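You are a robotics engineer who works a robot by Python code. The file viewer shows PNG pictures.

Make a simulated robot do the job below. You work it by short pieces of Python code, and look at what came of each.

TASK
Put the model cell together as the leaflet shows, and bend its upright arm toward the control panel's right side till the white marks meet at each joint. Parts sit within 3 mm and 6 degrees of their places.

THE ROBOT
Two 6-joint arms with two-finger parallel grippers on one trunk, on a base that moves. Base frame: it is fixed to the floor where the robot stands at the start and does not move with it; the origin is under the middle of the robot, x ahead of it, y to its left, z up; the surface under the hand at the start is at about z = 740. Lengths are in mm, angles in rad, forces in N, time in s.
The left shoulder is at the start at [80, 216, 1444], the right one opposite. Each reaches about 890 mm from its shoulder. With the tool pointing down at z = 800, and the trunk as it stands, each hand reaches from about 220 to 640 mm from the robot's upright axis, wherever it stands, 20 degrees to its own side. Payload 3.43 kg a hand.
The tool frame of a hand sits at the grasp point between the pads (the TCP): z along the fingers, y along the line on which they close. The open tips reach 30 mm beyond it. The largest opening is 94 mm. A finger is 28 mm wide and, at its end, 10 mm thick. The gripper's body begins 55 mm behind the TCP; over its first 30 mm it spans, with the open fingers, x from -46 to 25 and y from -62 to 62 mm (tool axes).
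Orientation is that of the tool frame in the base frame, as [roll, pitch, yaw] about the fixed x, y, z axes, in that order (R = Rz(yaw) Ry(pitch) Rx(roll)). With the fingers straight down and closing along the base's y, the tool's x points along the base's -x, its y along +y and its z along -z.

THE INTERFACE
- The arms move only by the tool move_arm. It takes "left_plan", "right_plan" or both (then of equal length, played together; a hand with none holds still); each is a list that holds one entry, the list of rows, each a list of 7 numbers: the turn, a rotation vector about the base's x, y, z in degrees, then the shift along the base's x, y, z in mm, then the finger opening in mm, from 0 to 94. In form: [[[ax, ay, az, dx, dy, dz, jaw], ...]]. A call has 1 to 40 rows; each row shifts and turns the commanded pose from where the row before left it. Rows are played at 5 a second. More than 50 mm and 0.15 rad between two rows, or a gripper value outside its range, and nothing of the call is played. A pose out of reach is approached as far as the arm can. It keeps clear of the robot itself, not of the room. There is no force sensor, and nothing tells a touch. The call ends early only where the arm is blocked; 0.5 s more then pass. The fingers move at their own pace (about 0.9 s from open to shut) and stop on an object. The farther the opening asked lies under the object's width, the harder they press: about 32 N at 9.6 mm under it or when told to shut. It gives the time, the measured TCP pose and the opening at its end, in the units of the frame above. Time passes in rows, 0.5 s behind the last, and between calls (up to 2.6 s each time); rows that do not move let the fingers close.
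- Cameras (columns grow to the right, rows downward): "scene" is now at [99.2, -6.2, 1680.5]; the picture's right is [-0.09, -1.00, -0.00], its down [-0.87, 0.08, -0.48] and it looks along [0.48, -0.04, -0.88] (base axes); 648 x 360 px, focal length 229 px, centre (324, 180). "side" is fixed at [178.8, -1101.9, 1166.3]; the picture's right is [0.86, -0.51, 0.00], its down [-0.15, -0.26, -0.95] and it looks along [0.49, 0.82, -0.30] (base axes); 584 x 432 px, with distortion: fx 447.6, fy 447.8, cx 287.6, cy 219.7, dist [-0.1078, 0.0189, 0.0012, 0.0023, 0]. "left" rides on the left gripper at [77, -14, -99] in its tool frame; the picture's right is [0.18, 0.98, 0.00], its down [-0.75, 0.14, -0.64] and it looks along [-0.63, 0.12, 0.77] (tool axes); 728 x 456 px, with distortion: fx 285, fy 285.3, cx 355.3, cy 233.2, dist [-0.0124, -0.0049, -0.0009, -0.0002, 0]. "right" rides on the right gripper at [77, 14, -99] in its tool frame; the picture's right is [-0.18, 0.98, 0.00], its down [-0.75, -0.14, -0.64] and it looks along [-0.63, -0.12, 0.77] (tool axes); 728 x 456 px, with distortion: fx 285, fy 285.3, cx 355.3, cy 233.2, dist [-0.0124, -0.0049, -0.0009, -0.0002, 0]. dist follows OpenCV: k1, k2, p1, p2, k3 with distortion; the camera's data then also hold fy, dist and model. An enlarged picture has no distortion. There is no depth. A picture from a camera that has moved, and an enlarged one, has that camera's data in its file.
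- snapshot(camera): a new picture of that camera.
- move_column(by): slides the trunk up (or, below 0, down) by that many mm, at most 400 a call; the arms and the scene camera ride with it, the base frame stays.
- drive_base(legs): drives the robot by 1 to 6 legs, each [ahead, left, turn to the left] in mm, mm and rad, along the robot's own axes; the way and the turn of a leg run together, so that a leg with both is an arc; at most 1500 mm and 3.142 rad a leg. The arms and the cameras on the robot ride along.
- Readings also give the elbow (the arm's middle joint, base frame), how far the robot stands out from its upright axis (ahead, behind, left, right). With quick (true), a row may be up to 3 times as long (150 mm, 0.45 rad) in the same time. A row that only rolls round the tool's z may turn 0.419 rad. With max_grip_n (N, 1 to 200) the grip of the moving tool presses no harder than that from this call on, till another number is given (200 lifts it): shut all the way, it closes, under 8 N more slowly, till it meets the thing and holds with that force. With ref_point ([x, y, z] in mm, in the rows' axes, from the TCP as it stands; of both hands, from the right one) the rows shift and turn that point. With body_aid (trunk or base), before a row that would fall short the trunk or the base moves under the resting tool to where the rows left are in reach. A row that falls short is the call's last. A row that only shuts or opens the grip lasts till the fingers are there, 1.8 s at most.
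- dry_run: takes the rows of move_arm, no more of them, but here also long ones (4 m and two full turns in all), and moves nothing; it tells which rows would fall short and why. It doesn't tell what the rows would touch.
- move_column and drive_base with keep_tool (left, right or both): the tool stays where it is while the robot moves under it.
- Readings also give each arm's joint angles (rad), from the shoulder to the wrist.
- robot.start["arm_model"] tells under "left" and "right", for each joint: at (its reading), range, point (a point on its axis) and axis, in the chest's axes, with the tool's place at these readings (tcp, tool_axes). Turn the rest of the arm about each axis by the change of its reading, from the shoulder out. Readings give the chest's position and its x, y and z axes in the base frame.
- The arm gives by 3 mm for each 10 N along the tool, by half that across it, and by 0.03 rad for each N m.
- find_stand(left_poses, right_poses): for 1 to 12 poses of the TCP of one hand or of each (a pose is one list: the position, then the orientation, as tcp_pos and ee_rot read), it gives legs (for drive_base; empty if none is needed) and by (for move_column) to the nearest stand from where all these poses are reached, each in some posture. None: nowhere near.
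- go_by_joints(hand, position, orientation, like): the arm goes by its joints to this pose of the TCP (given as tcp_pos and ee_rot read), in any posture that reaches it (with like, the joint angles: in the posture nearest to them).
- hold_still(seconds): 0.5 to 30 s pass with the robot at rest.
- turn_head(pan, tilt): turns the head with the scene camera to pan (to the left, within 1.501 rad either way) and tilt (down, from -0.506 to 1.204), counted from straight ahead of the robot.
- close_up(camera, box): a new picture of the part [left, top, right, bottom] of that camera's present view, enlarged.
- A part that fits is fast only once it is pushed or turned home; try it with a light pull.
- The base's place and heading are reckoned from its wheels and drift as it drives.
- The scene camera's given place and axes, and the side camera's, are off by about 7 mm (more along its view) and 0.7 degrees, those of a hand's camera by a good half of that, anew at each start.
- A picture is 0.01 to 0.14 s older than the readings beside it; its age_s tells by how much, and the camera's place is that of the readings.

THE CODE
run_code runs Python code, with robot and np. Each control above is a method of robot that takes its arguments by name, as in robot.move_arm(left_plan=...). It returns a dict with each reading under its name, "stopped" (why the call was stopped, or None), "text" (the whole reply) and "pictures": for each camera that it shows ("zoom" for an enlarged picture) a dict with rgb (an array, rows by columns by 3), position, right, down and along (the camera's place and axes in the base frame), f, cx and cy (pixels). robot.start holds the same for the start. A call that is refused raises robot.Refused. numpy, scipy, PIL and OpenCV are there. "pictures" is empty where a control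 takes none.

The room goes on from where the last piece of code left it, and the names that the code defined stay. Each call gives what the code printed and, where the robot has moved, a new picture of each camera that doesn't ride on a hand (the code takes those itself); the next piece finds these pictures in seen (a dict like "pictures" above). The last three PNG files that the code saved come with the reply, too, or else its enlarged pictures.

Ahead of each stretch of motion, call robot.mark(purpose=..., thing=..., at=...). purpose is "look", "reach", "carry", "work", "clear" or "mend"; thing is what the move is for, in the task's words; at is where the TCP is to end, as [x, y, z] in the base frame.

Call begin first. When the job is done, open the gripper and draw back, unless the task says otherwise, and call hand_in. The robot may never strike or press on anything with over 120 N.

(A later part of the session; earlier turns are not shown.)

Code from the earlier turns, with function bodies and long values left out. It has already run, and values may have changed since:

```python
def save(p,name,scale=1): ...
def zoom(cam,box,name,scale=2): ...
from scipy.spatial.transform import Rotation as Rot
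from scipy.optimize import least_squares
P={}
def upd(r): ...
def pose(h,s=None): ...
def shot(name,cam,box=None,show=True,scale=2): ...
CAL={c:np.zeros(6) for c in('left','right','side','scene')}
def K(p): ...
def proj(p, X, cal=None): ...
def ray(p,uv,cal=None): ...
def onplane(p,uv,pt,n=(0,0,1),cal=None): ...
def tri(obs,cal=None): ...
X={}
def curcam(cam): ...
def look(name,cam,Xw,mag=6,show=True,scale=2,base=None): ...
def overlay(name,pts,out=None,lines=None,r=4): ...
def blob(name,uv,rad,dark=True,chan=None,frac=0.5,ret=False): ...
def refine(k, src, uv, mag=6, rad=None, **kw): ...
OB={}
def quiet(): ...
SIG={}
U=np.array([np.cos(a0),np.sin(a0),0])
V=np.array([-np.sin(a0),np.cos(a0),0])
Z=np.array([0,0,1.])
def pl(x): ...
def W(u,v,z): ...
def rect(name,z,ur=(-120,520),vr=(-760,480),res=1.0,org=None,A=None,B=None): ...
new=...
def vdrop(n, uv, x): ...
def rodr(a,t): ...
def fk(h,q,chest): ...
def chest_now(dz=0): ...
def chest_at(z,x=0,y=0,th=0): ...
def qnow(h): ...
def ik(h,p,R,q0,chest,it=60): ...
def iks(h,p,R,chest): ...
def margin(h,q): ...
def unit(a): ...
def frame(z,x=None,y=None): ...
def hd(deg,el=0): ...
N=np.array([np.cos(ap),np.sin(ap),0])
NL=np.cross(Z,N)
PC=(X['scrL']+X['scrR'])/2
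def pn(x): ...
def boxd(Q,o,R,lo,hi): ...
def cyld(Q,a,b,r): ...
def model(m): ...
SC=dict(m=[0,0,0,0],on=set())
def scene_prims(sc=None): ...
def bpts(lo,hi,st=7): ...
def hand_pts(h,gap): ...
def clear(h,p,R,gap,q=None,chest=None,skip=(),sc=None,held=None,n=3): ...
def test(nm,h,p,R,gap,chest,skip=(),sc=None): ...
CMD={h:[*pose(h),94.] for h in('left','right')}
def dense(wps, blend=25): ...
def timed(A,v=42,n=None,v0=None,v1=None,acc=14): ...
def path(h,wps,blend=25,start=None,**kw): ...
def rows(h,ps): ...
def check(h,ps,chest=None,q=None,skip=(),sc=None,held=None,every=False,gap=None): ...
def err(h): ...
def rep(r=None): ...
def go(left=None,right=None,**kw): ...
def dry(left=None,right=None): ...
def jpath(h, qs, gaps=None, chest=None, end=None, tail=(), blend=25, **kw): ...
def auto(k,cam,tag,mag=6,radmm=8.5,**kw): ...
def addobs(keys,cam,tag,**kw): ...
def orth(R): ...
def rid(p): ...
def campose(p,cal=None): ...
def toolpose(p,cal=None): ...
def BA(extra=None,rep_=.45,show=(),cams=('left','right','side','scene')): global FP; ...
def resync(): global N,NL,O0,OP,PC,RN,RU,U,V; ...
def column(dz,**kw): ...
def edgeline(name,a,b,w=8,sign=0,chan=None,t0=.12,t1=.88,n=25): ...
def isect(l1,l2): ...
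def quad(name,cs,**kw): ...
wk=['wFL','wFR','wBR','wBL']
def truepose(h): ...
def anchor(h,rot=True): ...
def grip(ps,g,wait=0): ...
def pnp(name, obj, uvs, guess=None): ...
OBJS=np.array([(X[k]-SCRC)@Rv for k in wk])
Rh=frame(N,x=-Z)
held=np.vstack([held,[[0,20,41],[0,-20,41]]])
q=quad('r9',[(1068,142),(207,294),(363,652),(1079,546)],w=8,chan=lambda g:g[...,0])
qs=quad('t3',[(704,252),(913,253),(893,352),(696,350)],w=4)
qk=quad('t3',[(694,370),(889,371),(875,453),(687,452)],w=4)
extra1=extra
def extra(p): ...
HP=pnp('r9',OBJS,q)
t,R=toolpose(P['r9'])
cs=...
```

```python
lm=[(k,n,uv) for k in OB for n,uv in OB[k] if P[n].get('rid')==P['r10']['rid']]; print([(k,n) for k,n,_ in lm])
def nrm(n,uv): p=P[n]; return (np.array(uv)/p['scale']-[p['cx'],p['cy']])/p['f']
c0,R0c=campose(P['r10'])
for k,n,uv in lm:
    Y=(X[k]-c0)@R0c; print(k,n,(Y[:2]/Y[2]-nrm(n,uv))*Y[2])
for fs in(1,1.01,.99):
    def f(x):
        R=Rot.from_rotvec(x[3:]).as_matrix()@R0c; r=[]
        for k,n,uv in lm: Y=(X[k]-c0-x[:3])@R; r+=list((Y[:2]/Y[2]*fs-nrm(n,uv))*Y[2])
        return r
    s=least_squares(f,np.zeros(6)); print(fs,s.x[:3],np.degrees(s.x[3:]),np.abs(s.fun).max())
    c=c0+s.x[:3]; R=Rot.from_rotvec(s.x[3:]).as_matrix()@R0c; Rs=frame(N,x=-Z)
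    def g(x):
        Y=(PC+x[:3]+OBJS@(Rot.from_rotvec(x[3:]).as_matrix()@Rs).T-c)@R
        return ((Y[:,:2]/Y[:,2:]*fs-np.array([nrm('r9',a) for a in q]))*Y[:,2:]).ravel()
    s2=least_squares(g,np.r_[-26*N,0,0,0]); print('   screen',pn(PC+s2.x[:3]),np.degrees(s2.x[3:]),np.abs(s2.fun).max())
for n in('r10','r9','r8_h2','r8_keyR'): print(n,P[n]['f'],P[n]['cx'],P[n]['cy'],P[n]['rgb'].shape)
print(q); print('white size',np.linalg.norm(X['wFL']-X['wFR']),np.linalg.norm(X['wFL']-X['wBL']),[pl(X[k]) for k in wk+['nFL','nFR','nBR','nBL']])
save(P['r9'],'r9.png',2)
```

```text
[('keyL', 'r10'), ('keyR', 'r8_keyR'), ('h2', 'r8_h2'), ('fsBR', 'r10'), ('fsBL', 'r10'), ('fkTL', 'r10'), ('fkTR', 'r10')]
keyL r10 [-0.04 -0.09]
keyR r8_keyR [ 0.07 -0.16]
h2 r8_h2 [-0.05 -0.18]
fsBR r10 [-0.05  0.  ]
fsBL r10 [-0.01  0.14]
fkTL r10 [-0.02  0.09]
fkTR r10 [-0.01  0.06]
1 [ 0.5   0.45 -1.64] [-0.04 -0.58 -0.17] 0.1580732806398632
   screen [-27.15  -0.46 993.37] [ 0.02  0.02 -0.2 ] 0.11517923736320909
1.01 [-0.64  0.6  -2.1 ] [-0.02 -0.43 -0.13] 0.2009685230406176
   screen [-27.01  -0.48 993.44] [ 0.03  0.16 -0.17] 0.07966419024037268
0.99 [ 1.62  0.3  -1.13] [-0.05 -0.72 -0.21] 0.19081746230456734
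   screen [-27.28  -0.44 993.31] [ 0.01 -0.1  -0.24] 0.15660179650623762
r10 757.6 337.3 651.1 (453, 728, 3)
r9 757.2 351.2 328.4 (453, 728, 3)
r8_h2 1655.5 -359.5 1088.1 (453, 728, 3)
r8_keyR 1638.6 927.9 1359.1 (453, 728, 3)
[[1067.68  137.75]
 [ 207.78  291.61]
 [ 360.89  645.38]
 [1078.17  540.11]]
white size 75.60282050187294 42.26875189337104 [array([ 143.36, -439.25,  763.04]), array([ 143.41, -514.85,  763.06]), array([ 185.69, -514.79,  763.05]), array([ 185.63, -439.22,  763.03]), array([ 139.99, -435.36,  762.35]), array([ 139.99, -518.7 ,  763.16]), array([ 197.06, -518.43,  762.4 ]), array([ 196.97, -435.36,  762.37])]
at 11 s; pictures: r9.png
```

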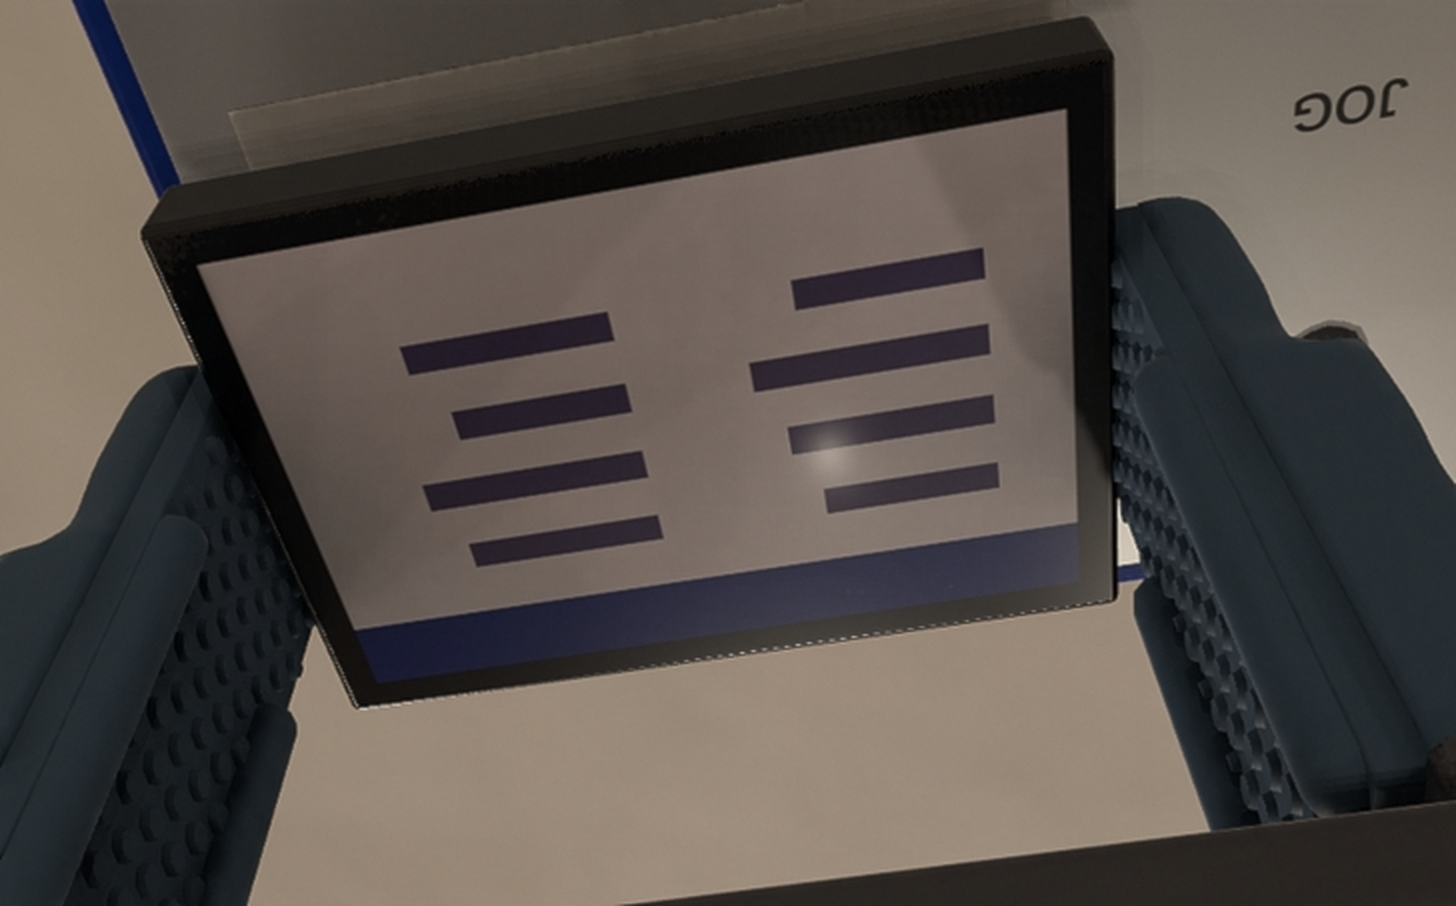

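```python
red=lambda g:g[...,0]
q=quad('r9',[(1067,109),(197,264),(358,630),(1077,522)],w=6,chan=red); print(q.ravel())
HP=pnp('r9',OBJS,q); t,R=toolpose(P['r9']); print('screen back centre',pn(t+R@HP[0]),np.degrees(Rot.from_matrix(R@HP[1]@frame(N,x=-Z).T).as_rotvec()))
cs=[(t+R@(HP[0]+HP[1]@np.array([x,y,z]))) for x,y,z in[(-28.5,41.6,-9),(-28.5,41.6,0),(-28.5,-41.6,0),(-28.5,-41.6,-9),(28.5,-41.6,-9),(28.5,-41.6,0)]]
print(proj(P['s12'],np.array(cs)))
for k in('t1','t2'): print(pl(tri([(f's11_{k}',blob(f's11_{k}',proj(P[f's11_{k}'],X[k]+Z),50)),(f'c11_{k}',blob(f'c11_{k}',proj(P[f'c11_{k}'],X[k]+Z),30))])[0]))
print(pl(np.mean([X[k] for k in['nFL','nFR','nBR','nBL']],0)))
```

```text
[1066.85  108.82  196.36  265.13  354.38  630.39 1077.76  522.39]
pnp [ 2.84  0.04 30.15] [0.09 0.36 0.07] res px 0.1
screen back centre [-26.88  -0.53 991.32] [-0.05  0.04  0.03]
[[435.7  296.86]
 [477.52 294.26]
 [638.97 346.36]
 [594.72 349.33]
 [599.32 649.97]
 [642.8  646.01]]
[ 168.17 -457.2   753.06]
[ 168.27 -497.2   753.01]
[ 168.5  -476.96  762.57]
at 11 s; pictures: none, as the robot has not moved
```

```python
def relocate(h,keys,tag,radmm=7,fixed=None):
    # correction of this rest's camera pose from known landmarks (with the reading as a prior)
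    o=[(k,auto(k,h,tag,radmm=radmm)) for k in keys]; o=[(k,a) for k,a in o if a]+(fixed or [])
    p=P[o[0][1][0]]; campose(p); r_=p['rid']
    def f(x):
        cal=dict(CAL); cal[r_]=x; r=[x/[.8,.8,.8,.002,.002,.002]]
        for k,(n,uv) in o:
            c,R=campose(P[n],cal); dep=(X[k]-c)@R[:,2]; r.append((proj(P[n],X[k],cal)-uv)/2/P[n]['f']*dep*dep/np.linalg.norm(X[k]-c)/.12)
        return np.concatenate(r)
    s=least_squares(f,np.zeros(6),x_scale=[1,1,1,.01,.01,.01],loss='soft_l1',f_scale=2); CAL[r_]=s.x; print('reloc',s.x[:3],np.degrees(s.x[3:]),'res',np.abs(s.fun[6:]).max()*.12)
def shift(h,d,g=None,R=None,**kw): return path(h,[(CMD[h][0]+d,CMD[h][1] if R is None else R,CMD[h][2] if g is None else g)],**kw)
def rect_meas(name,obj,hp,box=[230,110,490,280],w=14,chan=red):
    shot(name,'right',box,show=False); t,R=toolpose(P[name]); u=proj(P[name],t+(hp[0]+obj@hp[1].T)@R.T)
    q=quad(name,quad(name,u,w=w,chan=chan),w=5,chan=chan); print('moved px',np.abs(q-u).max().round(1)); hp=pnp(name,obj,q)
    print('back centre',pn(t+R@hp[0]),np.degrees(Rot.from_matrix(R@hp[1]@frame(N,x=-Z).T).as_rotvec())); return hp
go(right=shift('right',15.4*N+.5*NL+4.5*Z,v=8,acc=6))
relocate('right',['keyR','h2'],'r11')
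HP=rect_meas('r12',OBJS,HP); save(P['r12'],'r12.png'); look('s13','side',PC-10*N,6)
```

```text
left [516.5 249.5 878.1] err [ 0.17 -0.76 -1.93] [-0.13  0.25 -0.03] gap 93.7 q [ 0.06  0.1   2.16 -0.04 -1.77  0.06]
right [ 660.3 -170.4  998.2] err [-1.   -0.78 -0.84] [-0.22 -0.25  0.26] gap 82.6 q [-0.17  0.12  1.92 -0.56 -0.53  0.49]
chest [0.5, -0.8, 1243.0] t 12.1 stopped None
r11_keyR off mm [-0.57 -1.96] dia [ 8.76 11.61]
r11_h2 off mm [-0.7  -1.67] dia [ 8.  10.9]
reloc [-1.06  0.38  1.31] [-0.09 -0.05  0.01] res 0.060902370678225785
moved px 0.1
pnp [ 2.84  0.04 30.15] [0.09 0.36 0.07] res px 0.1
back centre [-11.93   0.37 995.5 ] [-0.11 -0.03 -0.03]
at 12 s; pictures: scene, side, r12.png, s13.png
```

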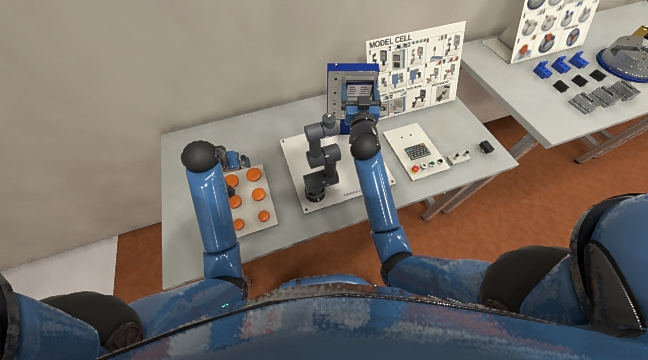

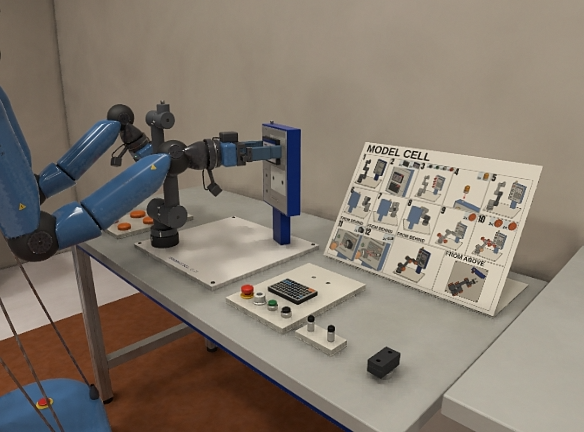

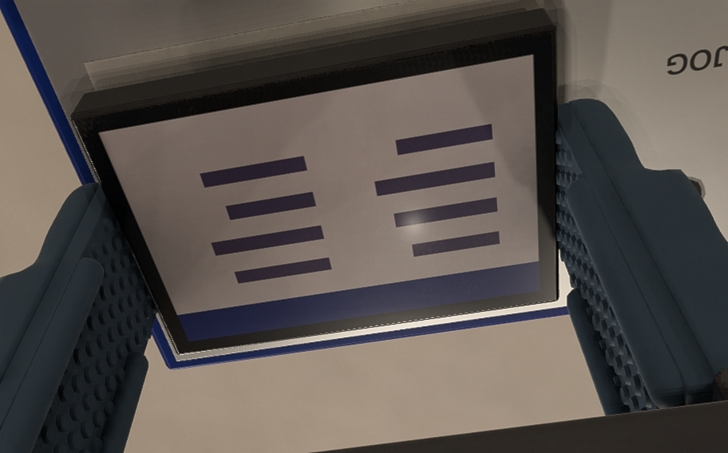

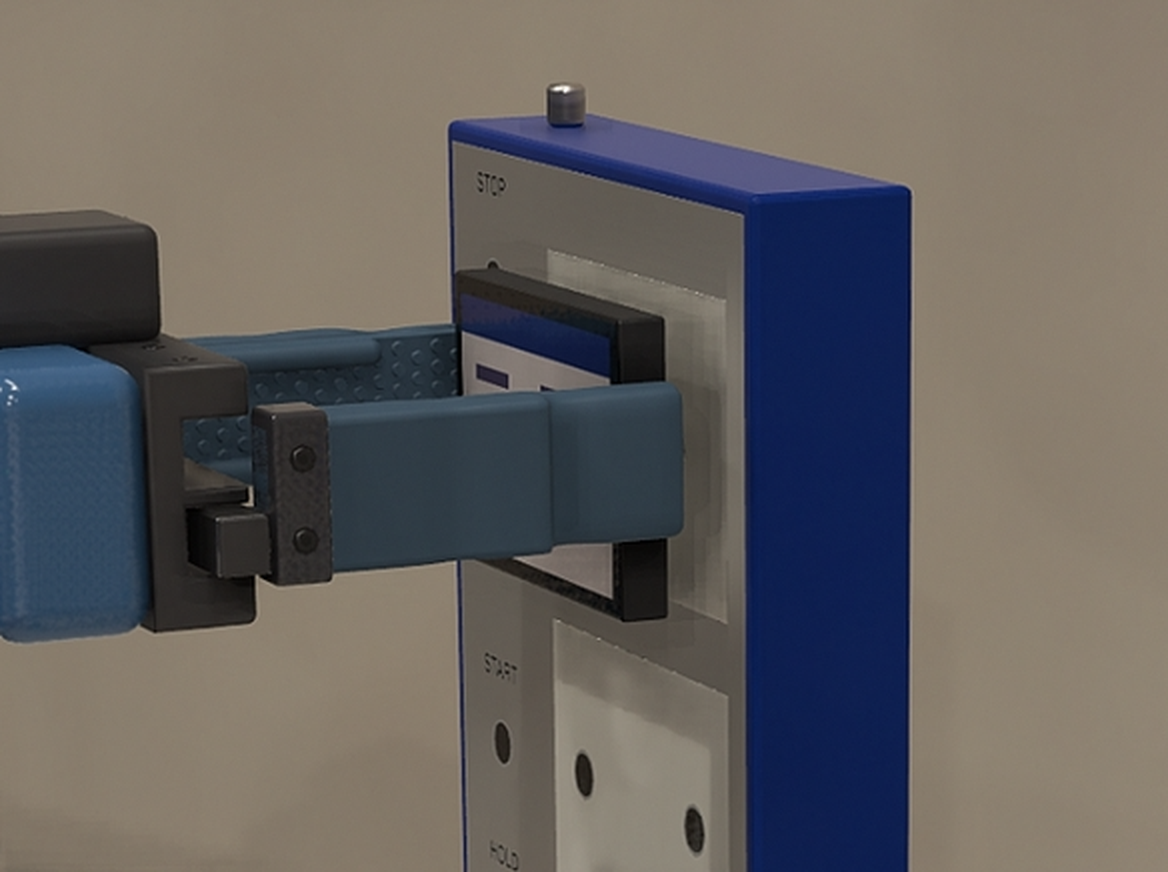

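```python
robot.mark(purpose='work',thing='screen',at=(PC-31*N).tolist())
go(right=shift('right',15*N-.3*NL+.3*Z,v=3.5,acc=3))
relocate('right',['keyR','h2'],'r13')
HP=rect_meas('r14',OBJS,HP); look('s14','side',PC-10*N,6)
```

```text
left [514.9 250.5 878.8] err [-1.43  0.24 -1.23] [-0.11  0.08 -0.2 ] gap 93.7 q [ 0.06  0.1   2.16 -0.04 -1.77  0.06]
right [ 672.  -171.3  998.1] err [-4.19  0.16 -1.24] [-0.18 -0.28  0.09] gap 82.6 q [-0.16  0.15  1.87 -0.56 -0.52  0.49]
chest [-2.0, -0.3, 1242.5] t 13.3 stopped None
r13_keyR off mm [ 0.13 -0.85] dia [ 8.76 11.76]
r13_h2 off mm [ 0.75 -0.49] dia [ 7.92 11.02]
reloc [ 0.32 -0.49  0.52] [-0.04 -0.01 -0.03] res 0.0367094770290675
moved px 0.2
pnp [ 2.85  0.05 30.14] [0.13 0.36 0.08] res px 0.1
back centre [ -0.71  -0.05 996.2 ] [-0.05  0.01 -0.08]
at 13 s; pictures: scene, side, s14.png
```

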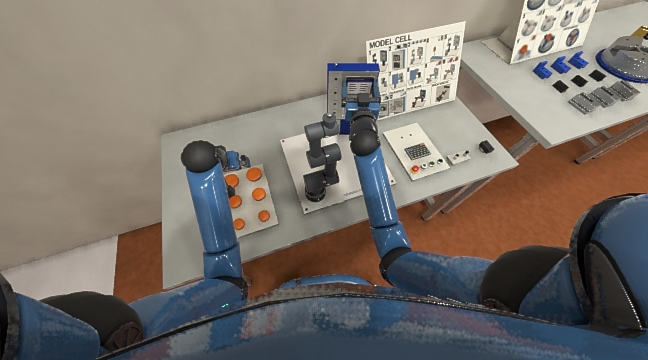

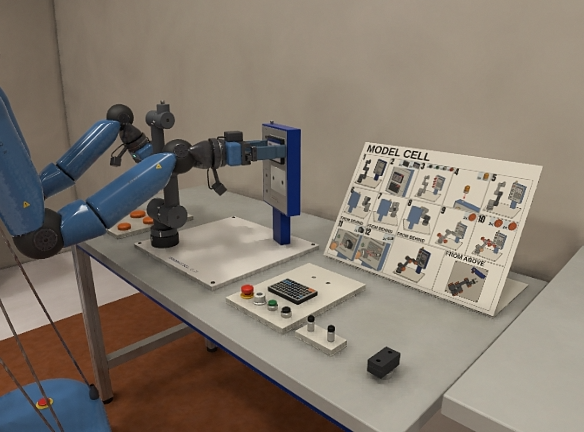

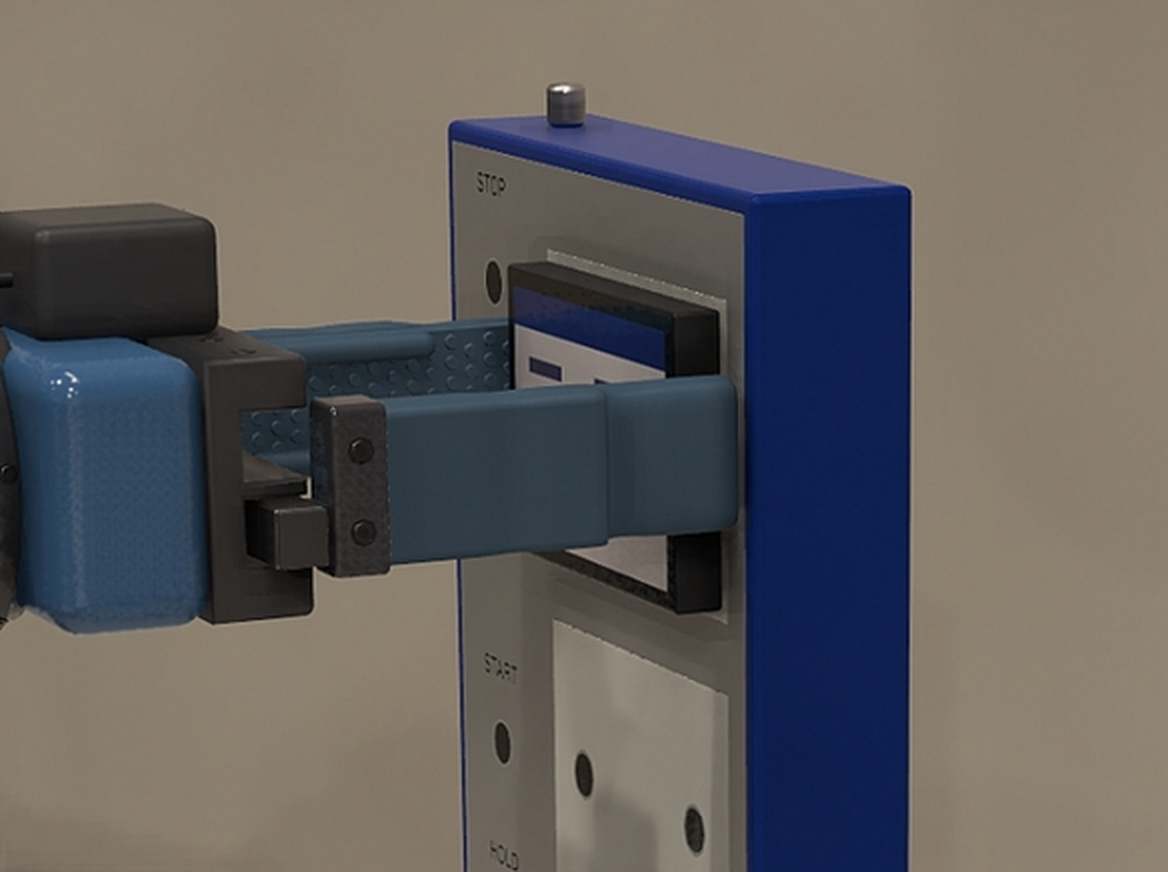

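```python
go(right=shift('right',-6*N,v=3,acc=3))
relocate('right',['keyR','h2'],'r15')
HP=rect_meas('r16',OBJS,HP); quiet()
```

```text
left [516.2 250.6 877.6] err [-0.13  0.34 -2.43] [-0.16  0.08 -0.17] gap 93.7 q [ 0.06  0.1   2.16 -0.04 -1.77  0.06]
right [ 671.8 -171.2  998. ] err [ 1.58 -0.36 -1.34] [-0.14 -0.23  0.09] gap 82.6 q [-0.17  0.15  1.88 -0.56 -0.53  0.49]
chest [1.3, 0.2, 1242.6] t 14.1 stopped None
r15_keyR off mm [ 0.05 -0.82] dia [ 8.76 11.76]
r15_h2 off mm [ 0.69 -0.46] dia [ 7.93 11.02]
reloc [ 0.37 -0.43  0.51] [-0.04 -0.01 -0.03] res 0.03525514134613259
moved px 0.1
pnp [ 2.84  0.05 30.13] [0.14 0.36 0.08] res px 0.1
back centre [ -0.92   0.08 996.15] [-0.05 -0.01 -0.09]
at 14 s; pictures: scene, side, q.png
```

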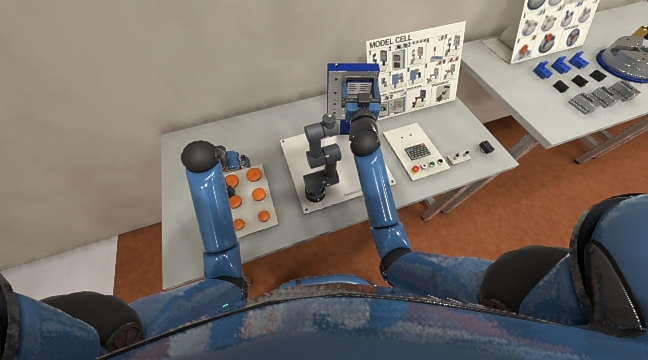

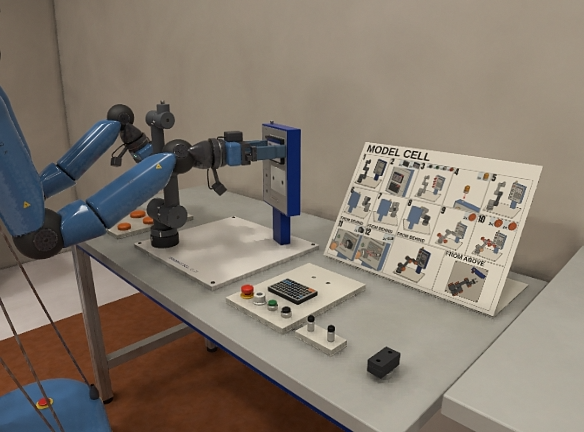

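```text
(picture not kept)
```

```python
def cat(h,*segs):
    out=[]; st=CMD[h]
    for s in segs:
        if np.isscalar(s): out.append((st[0],st[1],float(s)))
        else: out+=path(h,s[0],start=st,**(s[1] if len(s)>1 else {}))
        st=out[-1]
    return out
def slerp(A,B,t): return Rot.from_rotvec(t*Rot.from_matrix(B@A.T).as_rotvec()).as_matrix()@A
SC['on'].add('screen')
kc=np.mean([X[k] for k in['kFL','kFR','kBR','kBL']],0); nc_=np.mean([X[k] for k in['nFL','nFR','nBR','nBL']],0)
gk=np.array([677.97,-396.98,783.7])+(kc-nc_)*[1,1,0]; print(gk,pl(kc)); Rv=frame(-Z,x=-U); p0=CMD['right'][0]
ps1=cat('right',94,([(p0-25*N,CMD['right'][1],94)],dict(v=20,v1=18)))
ps=cat('right',94,([(p0-40*N,CMD['right'][1],94),(p0-70*N-60*NL-30*Z,slerp(Rh,Rv,.2),94),(gk+Z*75+U*12,slerp(Rh,Rv,.88),94),(gk+Z*40,Rv,94),(gk,Rv,94)],dict(blend=14,v=42,acc=12,v1=3)),72)
check('right',ps,skip=('keypad','screen'),every=True)
```

```text
[ 595.52 -417.76  783.7 ] [  83.47 -477.01  762.51]
0 [ 670.22 -170.84  999.34] [-0.17  0.15  1.89 -0.56 -0.53  0.49] 0.0 [(0.9, 'fing', 'panel'), (19.9, 'fore', 'mel')]
1 [ 657.34 -169.52  999.34] [-0.18  0.12  1.93 -0.56 -0.55  0.5 ] 0.0 [(13.8, 'fing', 'panel'), (21.7, 'fore', 'mel')]
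2 [ 634.44 -168.65  998.6 ] [-0.19  0.06  2.   -0.56 -0.57  0.49] 0.0 [(27.1, 'wrist', 'mel'), (30.6, 'flange', 'mel')]
3 [ 618.46 -185.57  989.37] [-0.14  0.02  2.08 -0.37 -0.67  0.3 ] 0.0 [(50.0, 'fing', 'panel'), (50.8, 'body', 'mel')]
4 [ 603.83 -208.58  977.17] [-0.06  0.    2.15 -0.17 -0.82  0.11] 0.0 [(62.8, 'fing', 'panel'), (69.0, 'body', 'mel')]
5 [ 594.98 -231.52  964.62] [ 0.02  0.02  2.18 -0.03 -0.98 -0.02] 0.0 [(70.0, 'fing', 'panel'), (90.3, 'body', 'mel')]
6 [ 596.5  -254.33  951.44] [ 0.1   0.07  2.16  0.06 -1.14 -0.13] 0.0 [(67.6, 'fing', 'panel'), (114.5, 'body', 'mel')]
7 [ 598.02 -277.15  938.26] [ 0.17  0.13  2.11  0.13 -1.29 -0.2 ] 0.0 [(66.1, 'fing', 'panel'), (123.4, 'body', 'panel')]
8 [ 599.53 -299.96  925.08] [ 0.22  0.19  2.05  0.16 -1.43 -0.27] 0.0 [(69.0, 'fing', 'panel'), (118.5, 'body', 'panel')]
9 [ 601.05 -322.78  911.9 ] [ 0.27  0.26  1.97  0.18 -1.55 -0.33] 0.0 [(78.1, 'fing', 'panel'), (118.3, 'body', 'panel')]
10 [ 602.56 -345.59  898.71] [ 0.31  0.33  1.87  0.18 -1.65 -0.39] 0.0 [(92.4, 'fing', 'panel'), (113.5, 'fing', 'plate')]
11 [ 604.08 -368.4   885.53] [ 0.34  0.4   1.76  0.16 -1.74 -0.45] 0.0 [(98.4, 'fing', 'btray'), (106.5, 'fing', 'plate')]
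12 [ 605.59 -391.22  872.35] [ 0.37  0.48  1.62  0.13 -1.8  -0.51] 0.0 [(84.9, 'fing', 'btray'), (96.9, 'fing', 'table')]
13 [ 606.44 -412.56  858.42] [ 0.39  0.56  1.46  0.09 -1.84 -0.57] 0.0 [(72.6, 'fing', 'btray'), (82.4, 'fing', 'bred')]
14 [ 599.63 -416.73  836.04] [ 0.38  0.6   1.34  0.03 -1.87 -0.61] 0.0 [(52.5, 'fing', 'btray'), (60.1, 'fing', 'bred')]
15 [ 595.57 -417.75  812.91] [ 0.37  0.61  1.24  0.   -1.85 -0.62] 0.0 [(30.9, 'fing', 'btray'), (42.9, 'fing', 'table')]
16 [ 595.52 -417.76  792.51] [ 0.37  0.6   1.19  0.   -1.79 -0.62] 0.0 [(10.5, 'fing', 'btray'), (22.5, 'fing', 'table')]
17 [ 595.52 -417.76  783.7 ] [ 0.37  0.6   1.17  0.   -1.76 -0.62] 0.0 [(1.7, 'fing', 'btray'), (13.7, 'fing', 'table')]
18 [ 595.52 -417.76  783.7 ] [ 0.37  0.6   1.17  0.   -1.76 -0.62] 0.0 [(1.7, 'fing', 'btray'), (13.7, 'fing', 'table')]
right 19 rows; ik err 0.0 margin 0.14 max dq 0.2 q end [ 0.37  0.6   1.17  0.   -1.76 -0.62] [(0.9, 0, ('fing', 'panel')), (1.7, 17, ('fing', 'btray')), (13.7, 17, ('fing', 'table')), (19.9, 0, ('fore', 'mel'))]
at 14 s; pictures: none, as the robot has not moved
```

```python
def mark(purpose,thing,at): robot.mark(purpose=purpose,thing=thing,at=[float(a) for a in at])
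R1=CMD['right'][1]
mark('clear','screen',p0-35*N); go(right=cat('right',94,([(p0-35*N,R1,94)],dict(v=25,v1=12))))
mark('reach','keypad',gk)
ps=path('right',[(p0-70*N-60*NL-30*Z,slerp(Rh,Rv,.2),94),(gk+Z*75+U*12,slerp(Rh,Rv,.88),94),(gk+Z*45,Rv,94),(gk,Rv,94)],blend=14,v=42,acc=9,v1=2)
check('right',ps,skip=('keypad',)); go(right=ps)
shot('r17','right',[230,110,490,280])
```

```text
left [515.4 251.1 876.9] err [-0.93  0.84 -3.13] [-0.1   0.03 -0.08] gap 93.7 q [ 0.06  0.1   2.16 -0.04 -1.77  0.06]
right [ 634.9 -167.5 1000.5] err [-0.51 -0.24  1.16] [-0.09 -0.2   0.09] gap 93.8 q [-0.19  0.07  1.99 -0.58 -0.56  0.51]
chest [-0.3, 0.4, 1242.8] t 15.7 stopped None
right 18 rows; ik err 0.0 margin 0.13 max dq 0.15 q end [ 0.37  0.6   1.16  0.   -1.76 -0.62] [(1.7, 17, ('fing', 'btray')), (13.7, 17, ('fing', 'table')), (29.4, 0, ('fing', 'screen')), (32.6, 0, ('wrist', 'mel'))]
left [515.6 251.  876.9] err [-0.73  0.74 -3.13] [-0.1   0.03 -0.08] gap 93.7 q [ 0.06  0.1   2.16 -0.04 -1.77  0.06]
right [ 594.3 -418.2  783.3] err [-1.22 -0.44 -0.4 ] [ 0.01  0.12 -0.16] gap 93.8 q [ 0.37  0.6   1.17  0.   -1.77 -0.62]
chest [-0.0, 0.2, 1242.8] t 19.7 stopped None
at 20 s; pictures: scene, side, r17.png
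```

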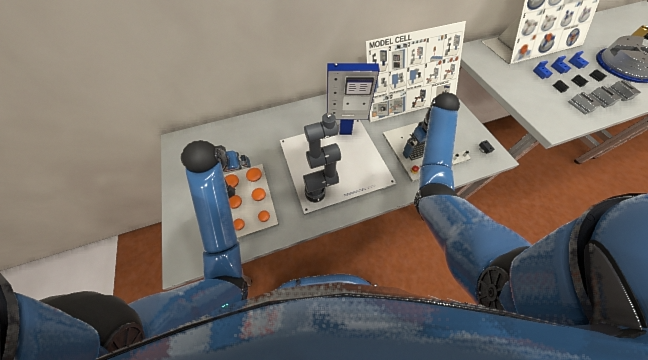

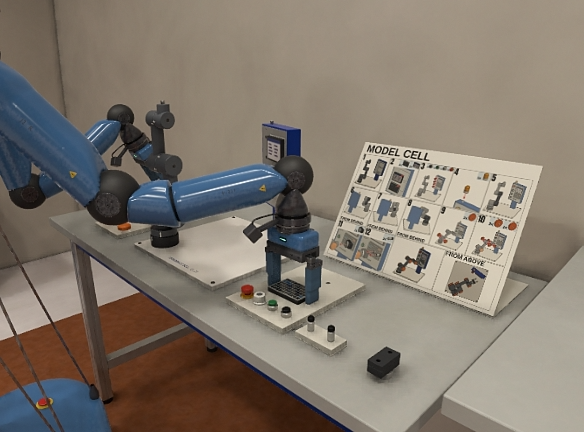

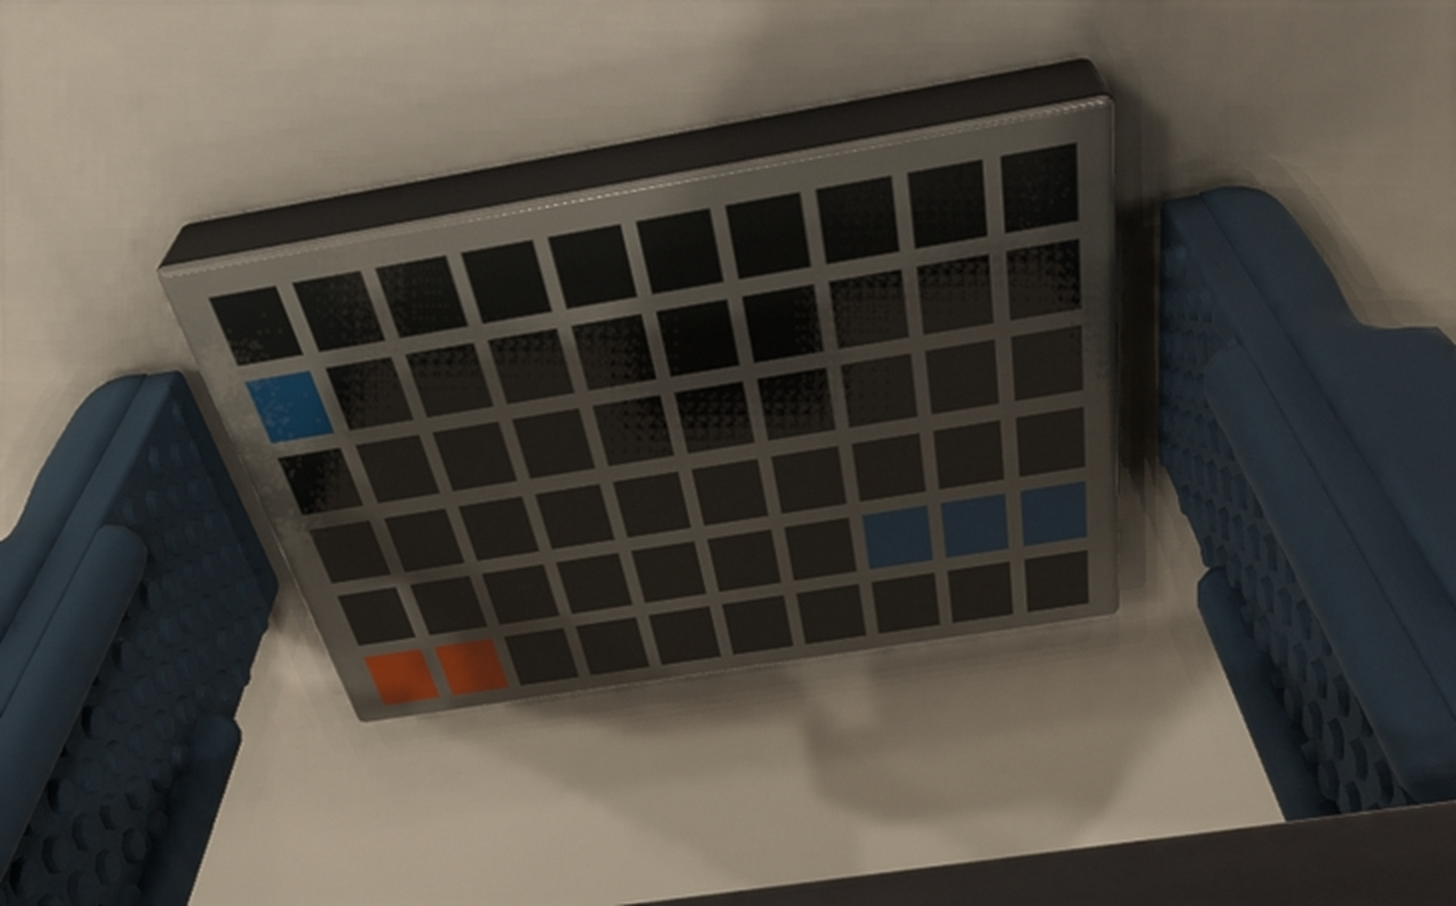

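```python
KO=np.array([[27.7,41.55,-10],[27.7,-41.55,-10],[-27.7,-41.55,-10],[-27.7,41.55,-10]])
HK=pnp('r17',KO,np.array([(1114,95),(158,269),(361,721),(1119,609)],float))
t,R=toolpose(P['r17']); Ro=R@HK[1]; o=t+R@HK[0]
OBJK=np.array([(onplane('r17',uv,o-10*Ro[:,2],Ro[:,2])-o)@Ro for uv in[(1077,142),(210,297),(384,705),(1088,601)]]); print(OBJK)
p0=CMD['right'][0]; Rh=frame(N,x=-Z); pre=np.array([661.3,-169.6,999.0-74.5-2.84+HK[0][0]])-4.5*N-.4*NL
ps=cat('right',72,([(p0+Z*18,Rv,72)],dict(v=9,acc=5,v0=3,v1=9)),([(p0+Z*60,rodr(V,-.1)@Rv,72),(pre-55*N-60*NL-15*Z,slerp(Rv,Rh,.82),72),(pre-35*N,Rh,72),(pre,Rh,72)],dict(blend=14,v=40,acc=10,v0=10)))
check('right',ps,skip=('keypad',),held=held,gap=83)
mark('carry','keypad',pre+15*N); go(right=ps)
relocate('right',['h3','h4'],'r18'); shot('r19','right',[230,110,490,280])
```

```text
pnp [ 0.58  0.23 31.37] [ 0.53  0.64 -0.  ] res px 1.6
[[ 24.21  38.42 -10.  ]
 [ 24.32 -38.09 -10.  ]
 [-25.86 -38.42 -10.  ]
 [-25.88  38.51 -10.  ]]
right 21 rows; ik err 0.0 margin 0.13 max dq 0.35 q end [-0.18  0.07  1.74 -0.89 -0.36  0.85] [(-5.3, 1, ('held', 'btray')), (1.7, 0, ('fing', 'btray')), (2.7, 0, ('held', 'table')), (3.4, 20, ('held', 'panel'))]
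left [515.4 251.1 876.9] err [-0.93  0.84 -3.13] [-0.1   0.03 -0.08] gap 93.7 q [ 0.06  0.1   2.16 -0.04 -1.77  0.06]
right [ 655.4 -170.4  921.9] err [-1.38 -0.86 -0.34] [-0.05  0.   -0.07] gap 82.3 q [-0.18  0.07  1.75 -0.89 -0.37  0.85]
chest [-0.2, 0.3, 1242.8] t 24.9 stopped None
r18_h3 off mm [-0.4  -0.33] dia [ 7.63 10.34]
r18_h4 off mm [-0.39 -0.2 ] dia [ 8.18 11.29]
reloc [-0.37  0.24  0.13] [-0.   -0.02  0.02] res 0.02841287748115906
at 25 s; pictures: scene, side, r19.png
```

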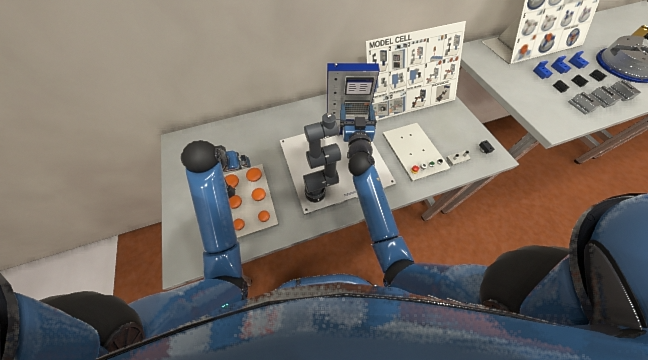

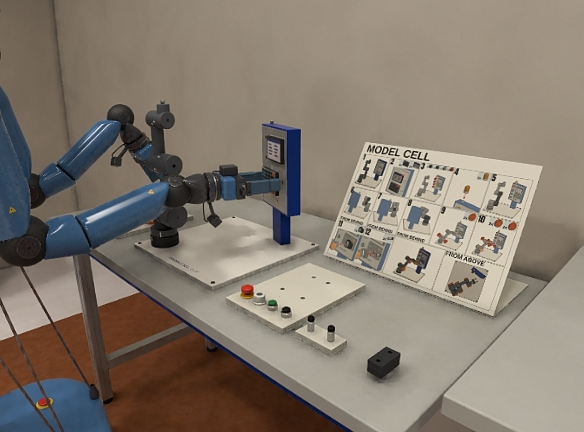

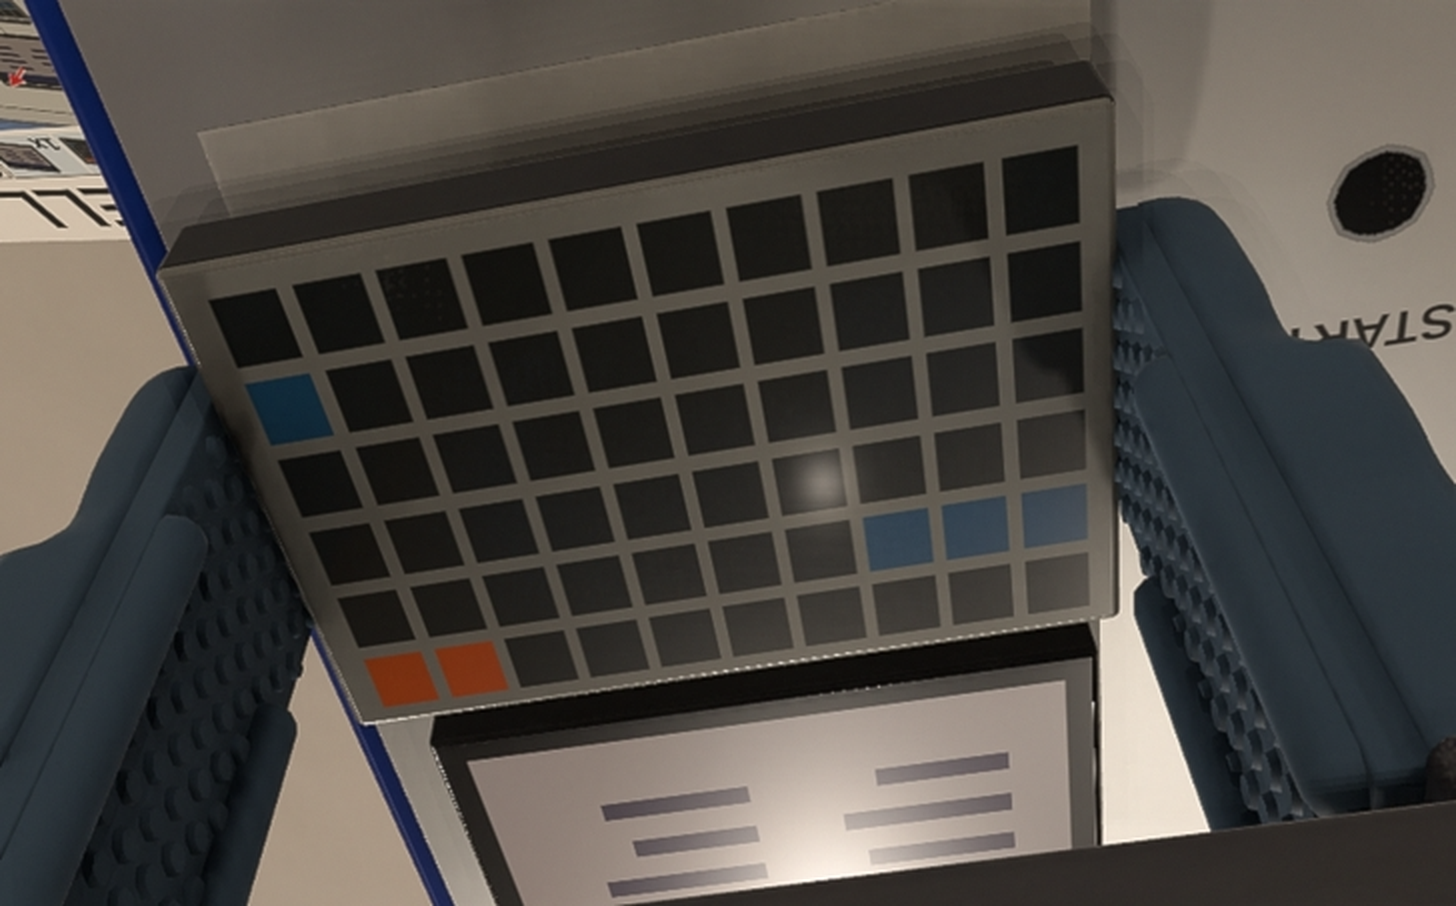

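```python
HK=pnp('r19',OBJK,np.array([(1078,145),(209,300),(384,707),(1089,604)],float)); t,R=toolpose(P['r19'])
print('back centre',pn(t+R@HK[0]),np.degrees(Rot.from_matrix(R@HK[1]@frame(N,x=-Z).T).as_rotvec()),'target z',X['keyL'][2])
print('field corner',pn(onplane('r19',(197,133),PC,N)))
look('s15','side',X['keyR']-10*N,6,show=False)
overlay('s15',[(t+R@(HK[0]+HK[1]@np.array([x,y,z]))) for x,y,z in[(-27.7,41.6,-10),(-27.7,41.6,0),(-27.7,-41.6,0),(-27.7,-41.6,-10),(27.7,-41.6,-10),(27.7,-41.6,0)]])
for k,v in(('t3',-449),('t4',-505)):
    X[k]=W(83.3,v,753); o=[auto(k,'side','s15'),auto(k,'scene','c15')]; print(pl(tri(o)[0]))
```

```text
pnp [ 0.55  0.25 30.94] [ 0.35  0.79 -0.06] res px 0.1
back centre [-15.27  -0.48 921.48] [-0.07  0.72 -0.52] target z 921.0321129897868
field corner [  0.   -44.12 891.28]
s15_t3 off mm [0.08 0.17] dia [4.05 9.4 ]
c15_t3 off mm [ 0.21 -0.23] dia [6.87 9.42]
[  83.33 -449.24  752.99]
s15_t4 off mm [0.17 0.07] dia [4.27 9.42]
c15_t4 off mm [ 0.13 -0.27] dia [6.78 9.64]
[  83.44 -505.21  753.03]
at 25 s; pictures: s15.png
```

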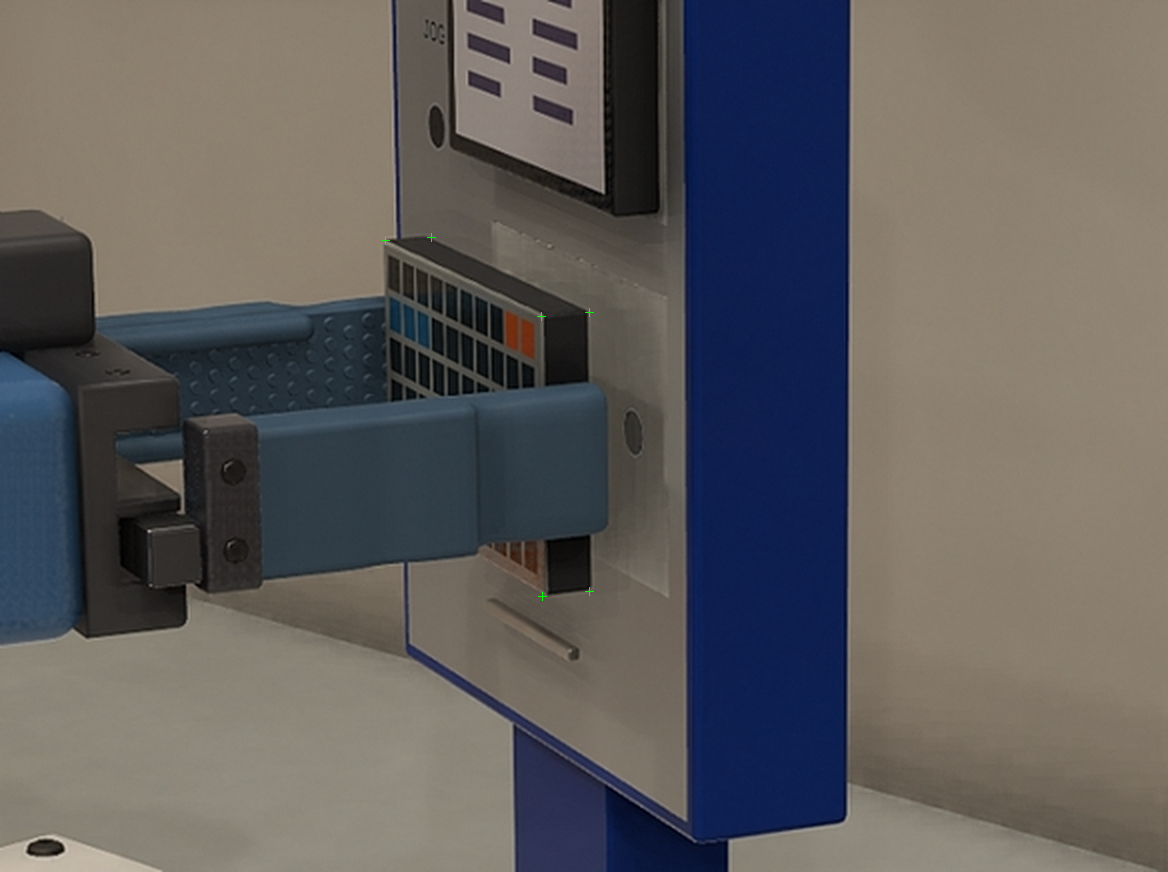

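```python
def kpose(tag):
    relocate('right',['h4'],tag); t,R=toolpose(P[tag+'_h4']); print('back centre',pn(t+R@HK[0]))
mark('work','keypad',CMD['right'][0]+15*N)
go(right=path('right',[(CMD['right'][0]+4*N+.4*NL-.2*Z,CMD['right'][1],72),(CMD['right'][0]+19*N+.4*NL-.2*Z,CMD['right'][1],72)],blend=0,v=3.8,acc=3)); kpose('r20')
e=err('right')[0]@N
if -6<e<-3:
    go(right=shift('right',-6*N,v=3,acc=3)); kpose('r21')
shot('r22','right',[230,110,490,280],scale=1)
```

```text
left [515.2 251.5 879.5] err [-1.13  1.24 -0.53] [-0.1   0.03 -0.08] gap 93.7 q [ 0.06  0.1   2.16 -0.04 -1.77  0.06]
right [ 671.3 -170.9  920.5] err [-4.42  0.19 -1.54] [-0.15  0.06  0.04] gap 82.3 q [-0.17  0.11  1.69 -0.89 -0.35  0.85]
chest [-1.0, -0.0, 1242.5] t 26.3 stopped None
r20_h4 off mm [ 1.73 -0.07] dia [ 7.97 11.21]
reloc [ 0.34 -1.34 -0.08] [ 0.01  0.01 -0.06] res 0.02834431528138017
back centre [  1.81   0.9  921.08]
left [515.8 249.3 878. ] err [-0.53 -0.96 -2.03] [-0.06  0.15 -0.05] gap 93.7 q [ 0.06  0.1   2.16 -0.04 -1.77  0.06]
right [ 671.3 -170.9  920.5] err [ 1.54 -0.43 -1.54] [-0.1   0.03  0.04] gap 82.3 q [-0.17  0.1   1.69 -0.89 -0.35  0.85]
chest [0.1, -0.5, 1242.0] t 27.0 stopped None
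r21_h4 off mm [ 1.65 -0.  ] dia [ 7.97 11.2 ]
reloc [ 0.34 -1.27 -0.12] [ 0.01  0.01 -0.05] res 0.027642877885377982
back centre [  1.8    0.88 921.06]
at 27 s; pictures: scene, side, r22.png
```

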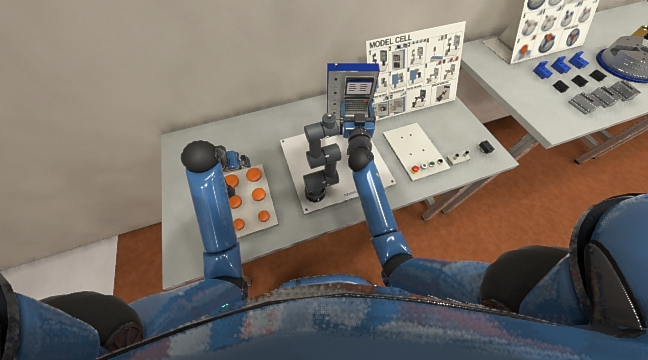

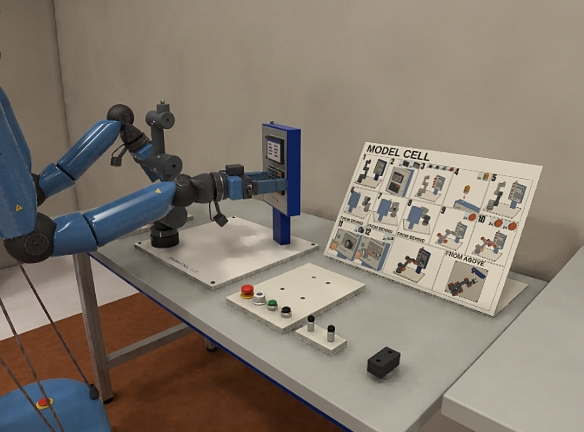

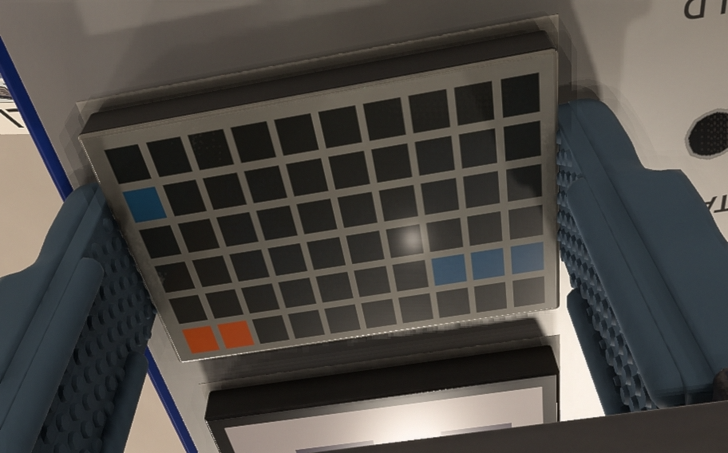

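```python
SC['on'].add('keypad')
def tgrip(base,a,b,th,h0,c,s=1):
    th=np.radians(th); z=-(np.cos(th)*a+np.sin(th)*b); x=s*(np.cos(th)*b-np.sin(th)*a)
    return base+a*h0+b*c-30*z-s*13.7*x,frame(z,x=x)
for k in['bred','bsil','bgrn','bblk','pin1']: X[k]=tri(new[k])[0]; print(k,pl(X[k]))
BT={'bblk':('h4',1.3,20),'bgrn':('h3',1.3,20),'bsil':('h2',4.5,22),'bred':('h1',6,24)}
ch=chest_now()
for th in(20,):
  for s in(1,-1):
    for k,(hh,h0,dia) in BT.items():
        print('th',th,'s',s,k)
        p,R=tgrip(np.r_[X[k][:2],752.5],Z,-V,th,h0,4.5,s); test(' pick','right',p,R,dia+14,ch,(k,('fing','btray'),('fing','table')))
        sc=dict(m=[0,0,0,0],on=SC['on']|set(BT))
        p,R=tgrip(X[hh],-N,-NL,th,h0,4.5,s); test(' put','right',p,R,dia+6,ch,(k,('fing','panel')),sc)
```

```text
bred [  12.9  -423.36  773.12]
bsil [  13.4  -459.17  770.21]
bgrn [  13.56 -494.79  767.7 ]
bblk [  13.53 -530.72  767.64]
pin1 [   8.36 -594.57  779.52]
th 20 s 1 bblk
 pick [ 0.62  0.72  0.92  0.24 -1.9  -2.39] m 0.11 [(12.3, 'fing', 'bgrn'), (38.8, 'fing', 'bsil'), (39.6, 'fing', 'ptray')]
 put [-0.17  0.12  1.53  0.75 -0.12 -2.32] m 0.68 [(8.0, 'fing', 'bgrn'), (21.2, 'fore', 'msh'), (22.2, 'fing', 'keypad')]
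 put [-0.17  0.12  1.53 -2.39  0.12  0.82] m 0.47 [(8.0, 'fing', 'bgrn'), (21.2, 'fore', 'msh'), (22.2, 'fing', 'keypad')]
th 20 s 1 bgrn
 pick [ 0.58  0.62  1.1   0.26 -1.97 -2.32] m 0.04 [(8.0, 'fing', 'bsil'), (20.4, 'fing', 'bblk'), (39.2, 'fing', 'bred')]
 put [-0.17  0.13  1.66  0.36 -0.23 -1.93] m 0.91 [(8.0, 'fing', 'bblk'), (9.8, 'fing', 'bsil'), (22.2, 'fing', 'keypad')]
 put [-0.17  0.13  1.66 -2.78  0.23  1.22] m 0.08 [(8.0, 'fing', 'bblk'), (9.8, 'fing', 'bsil'), (22.2, 'fing', 'keypad')]
th 20 s 1 bsil
 pick NO IK
 put [-0.17  0.14  1.79  0.22 -0.37 -1.78] m 0.78 [(12.8, 'fing', 'bgrn'), (13.7, 'fing', 'bred'), (17.7, 'fore', 'mel')]
th 20 s 1 bred
 pick NO IK
 put [-0.17  0.18  1.9   0.16 -0.52 -1.71] m 0.66 [(12.0, 'fing', 'bsil'), (19.9, 'fing', 'beacon'), (23.1, 'fore', 'mel')]
th 20 s -1 bblk
 pick [ 0.62  0.72  0.91  0.24 -1.9   0.75] m 0.11 [(12.3, 'fing', 'bgrn'), (38.8, 'fing', 'bsil'), (39.6, 'fing', 'ptray')]
 put [-0.17  0.12  1.53  0.75 -0.12  0.83] m 1.03 [(8.0, 'fing', 'bgrn'), (21.3, 'fore', 'msh'), (22.2, 'fing', 'keypad')]
 put [-0.17  0.12  1.53 -2.39  0.12 -2.32] m 0.47 [(8.0, 'fing', 'bgrn'), (21.3, 'fore', 'msh'), (22.2, 'fing', 'keypad')]
th 20 s -1 bgrn
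 pick [ 0.58  0.62  1.1   0.26 -1.97  0.82] m 0.04 [(8.0, 'fing', 'bsil'), (20.4, 'fing', 'bblk'), (39.2, 'fing', 'bred')]
 put [-0.17  0.13  1.66  0.36 -0.23  1.22] m 0.91 [(8.0, 'fing', 'bblk'), (9.8, 'fing', 'bsil'), (22.2, 'fing', 'keypad')]
 put [-0.17  0.13  1.66 -2.78  0.23 -1.93] m 0.08 [(8.0, 'fing', 'bblk'), (9.8, 'fing', 'bsil'), (22.2, 'fing', 'keypad')]
th 20 s -1 bsil
 pick NO IK
 put [-0.17  0.14  1.79  0.22 -0.37  1.36] m 0.78 [(12.8, 'fing', 'bgrn'), (13.7, 'fing', 'bred'), (17.7, 'fore', 'mel')]
th 20 s -1 bred
 pick NO IK
 put [-0.17  0.18  1.9   0.16 -0.52  1.43] m 0.66 [(12.0, 'fing', 'bsil'), (19.9, 'fing', 'beacon'), (23.2, 'fore', 'mel')]
at 27 s; pictures: none, as the robot has not moved
```

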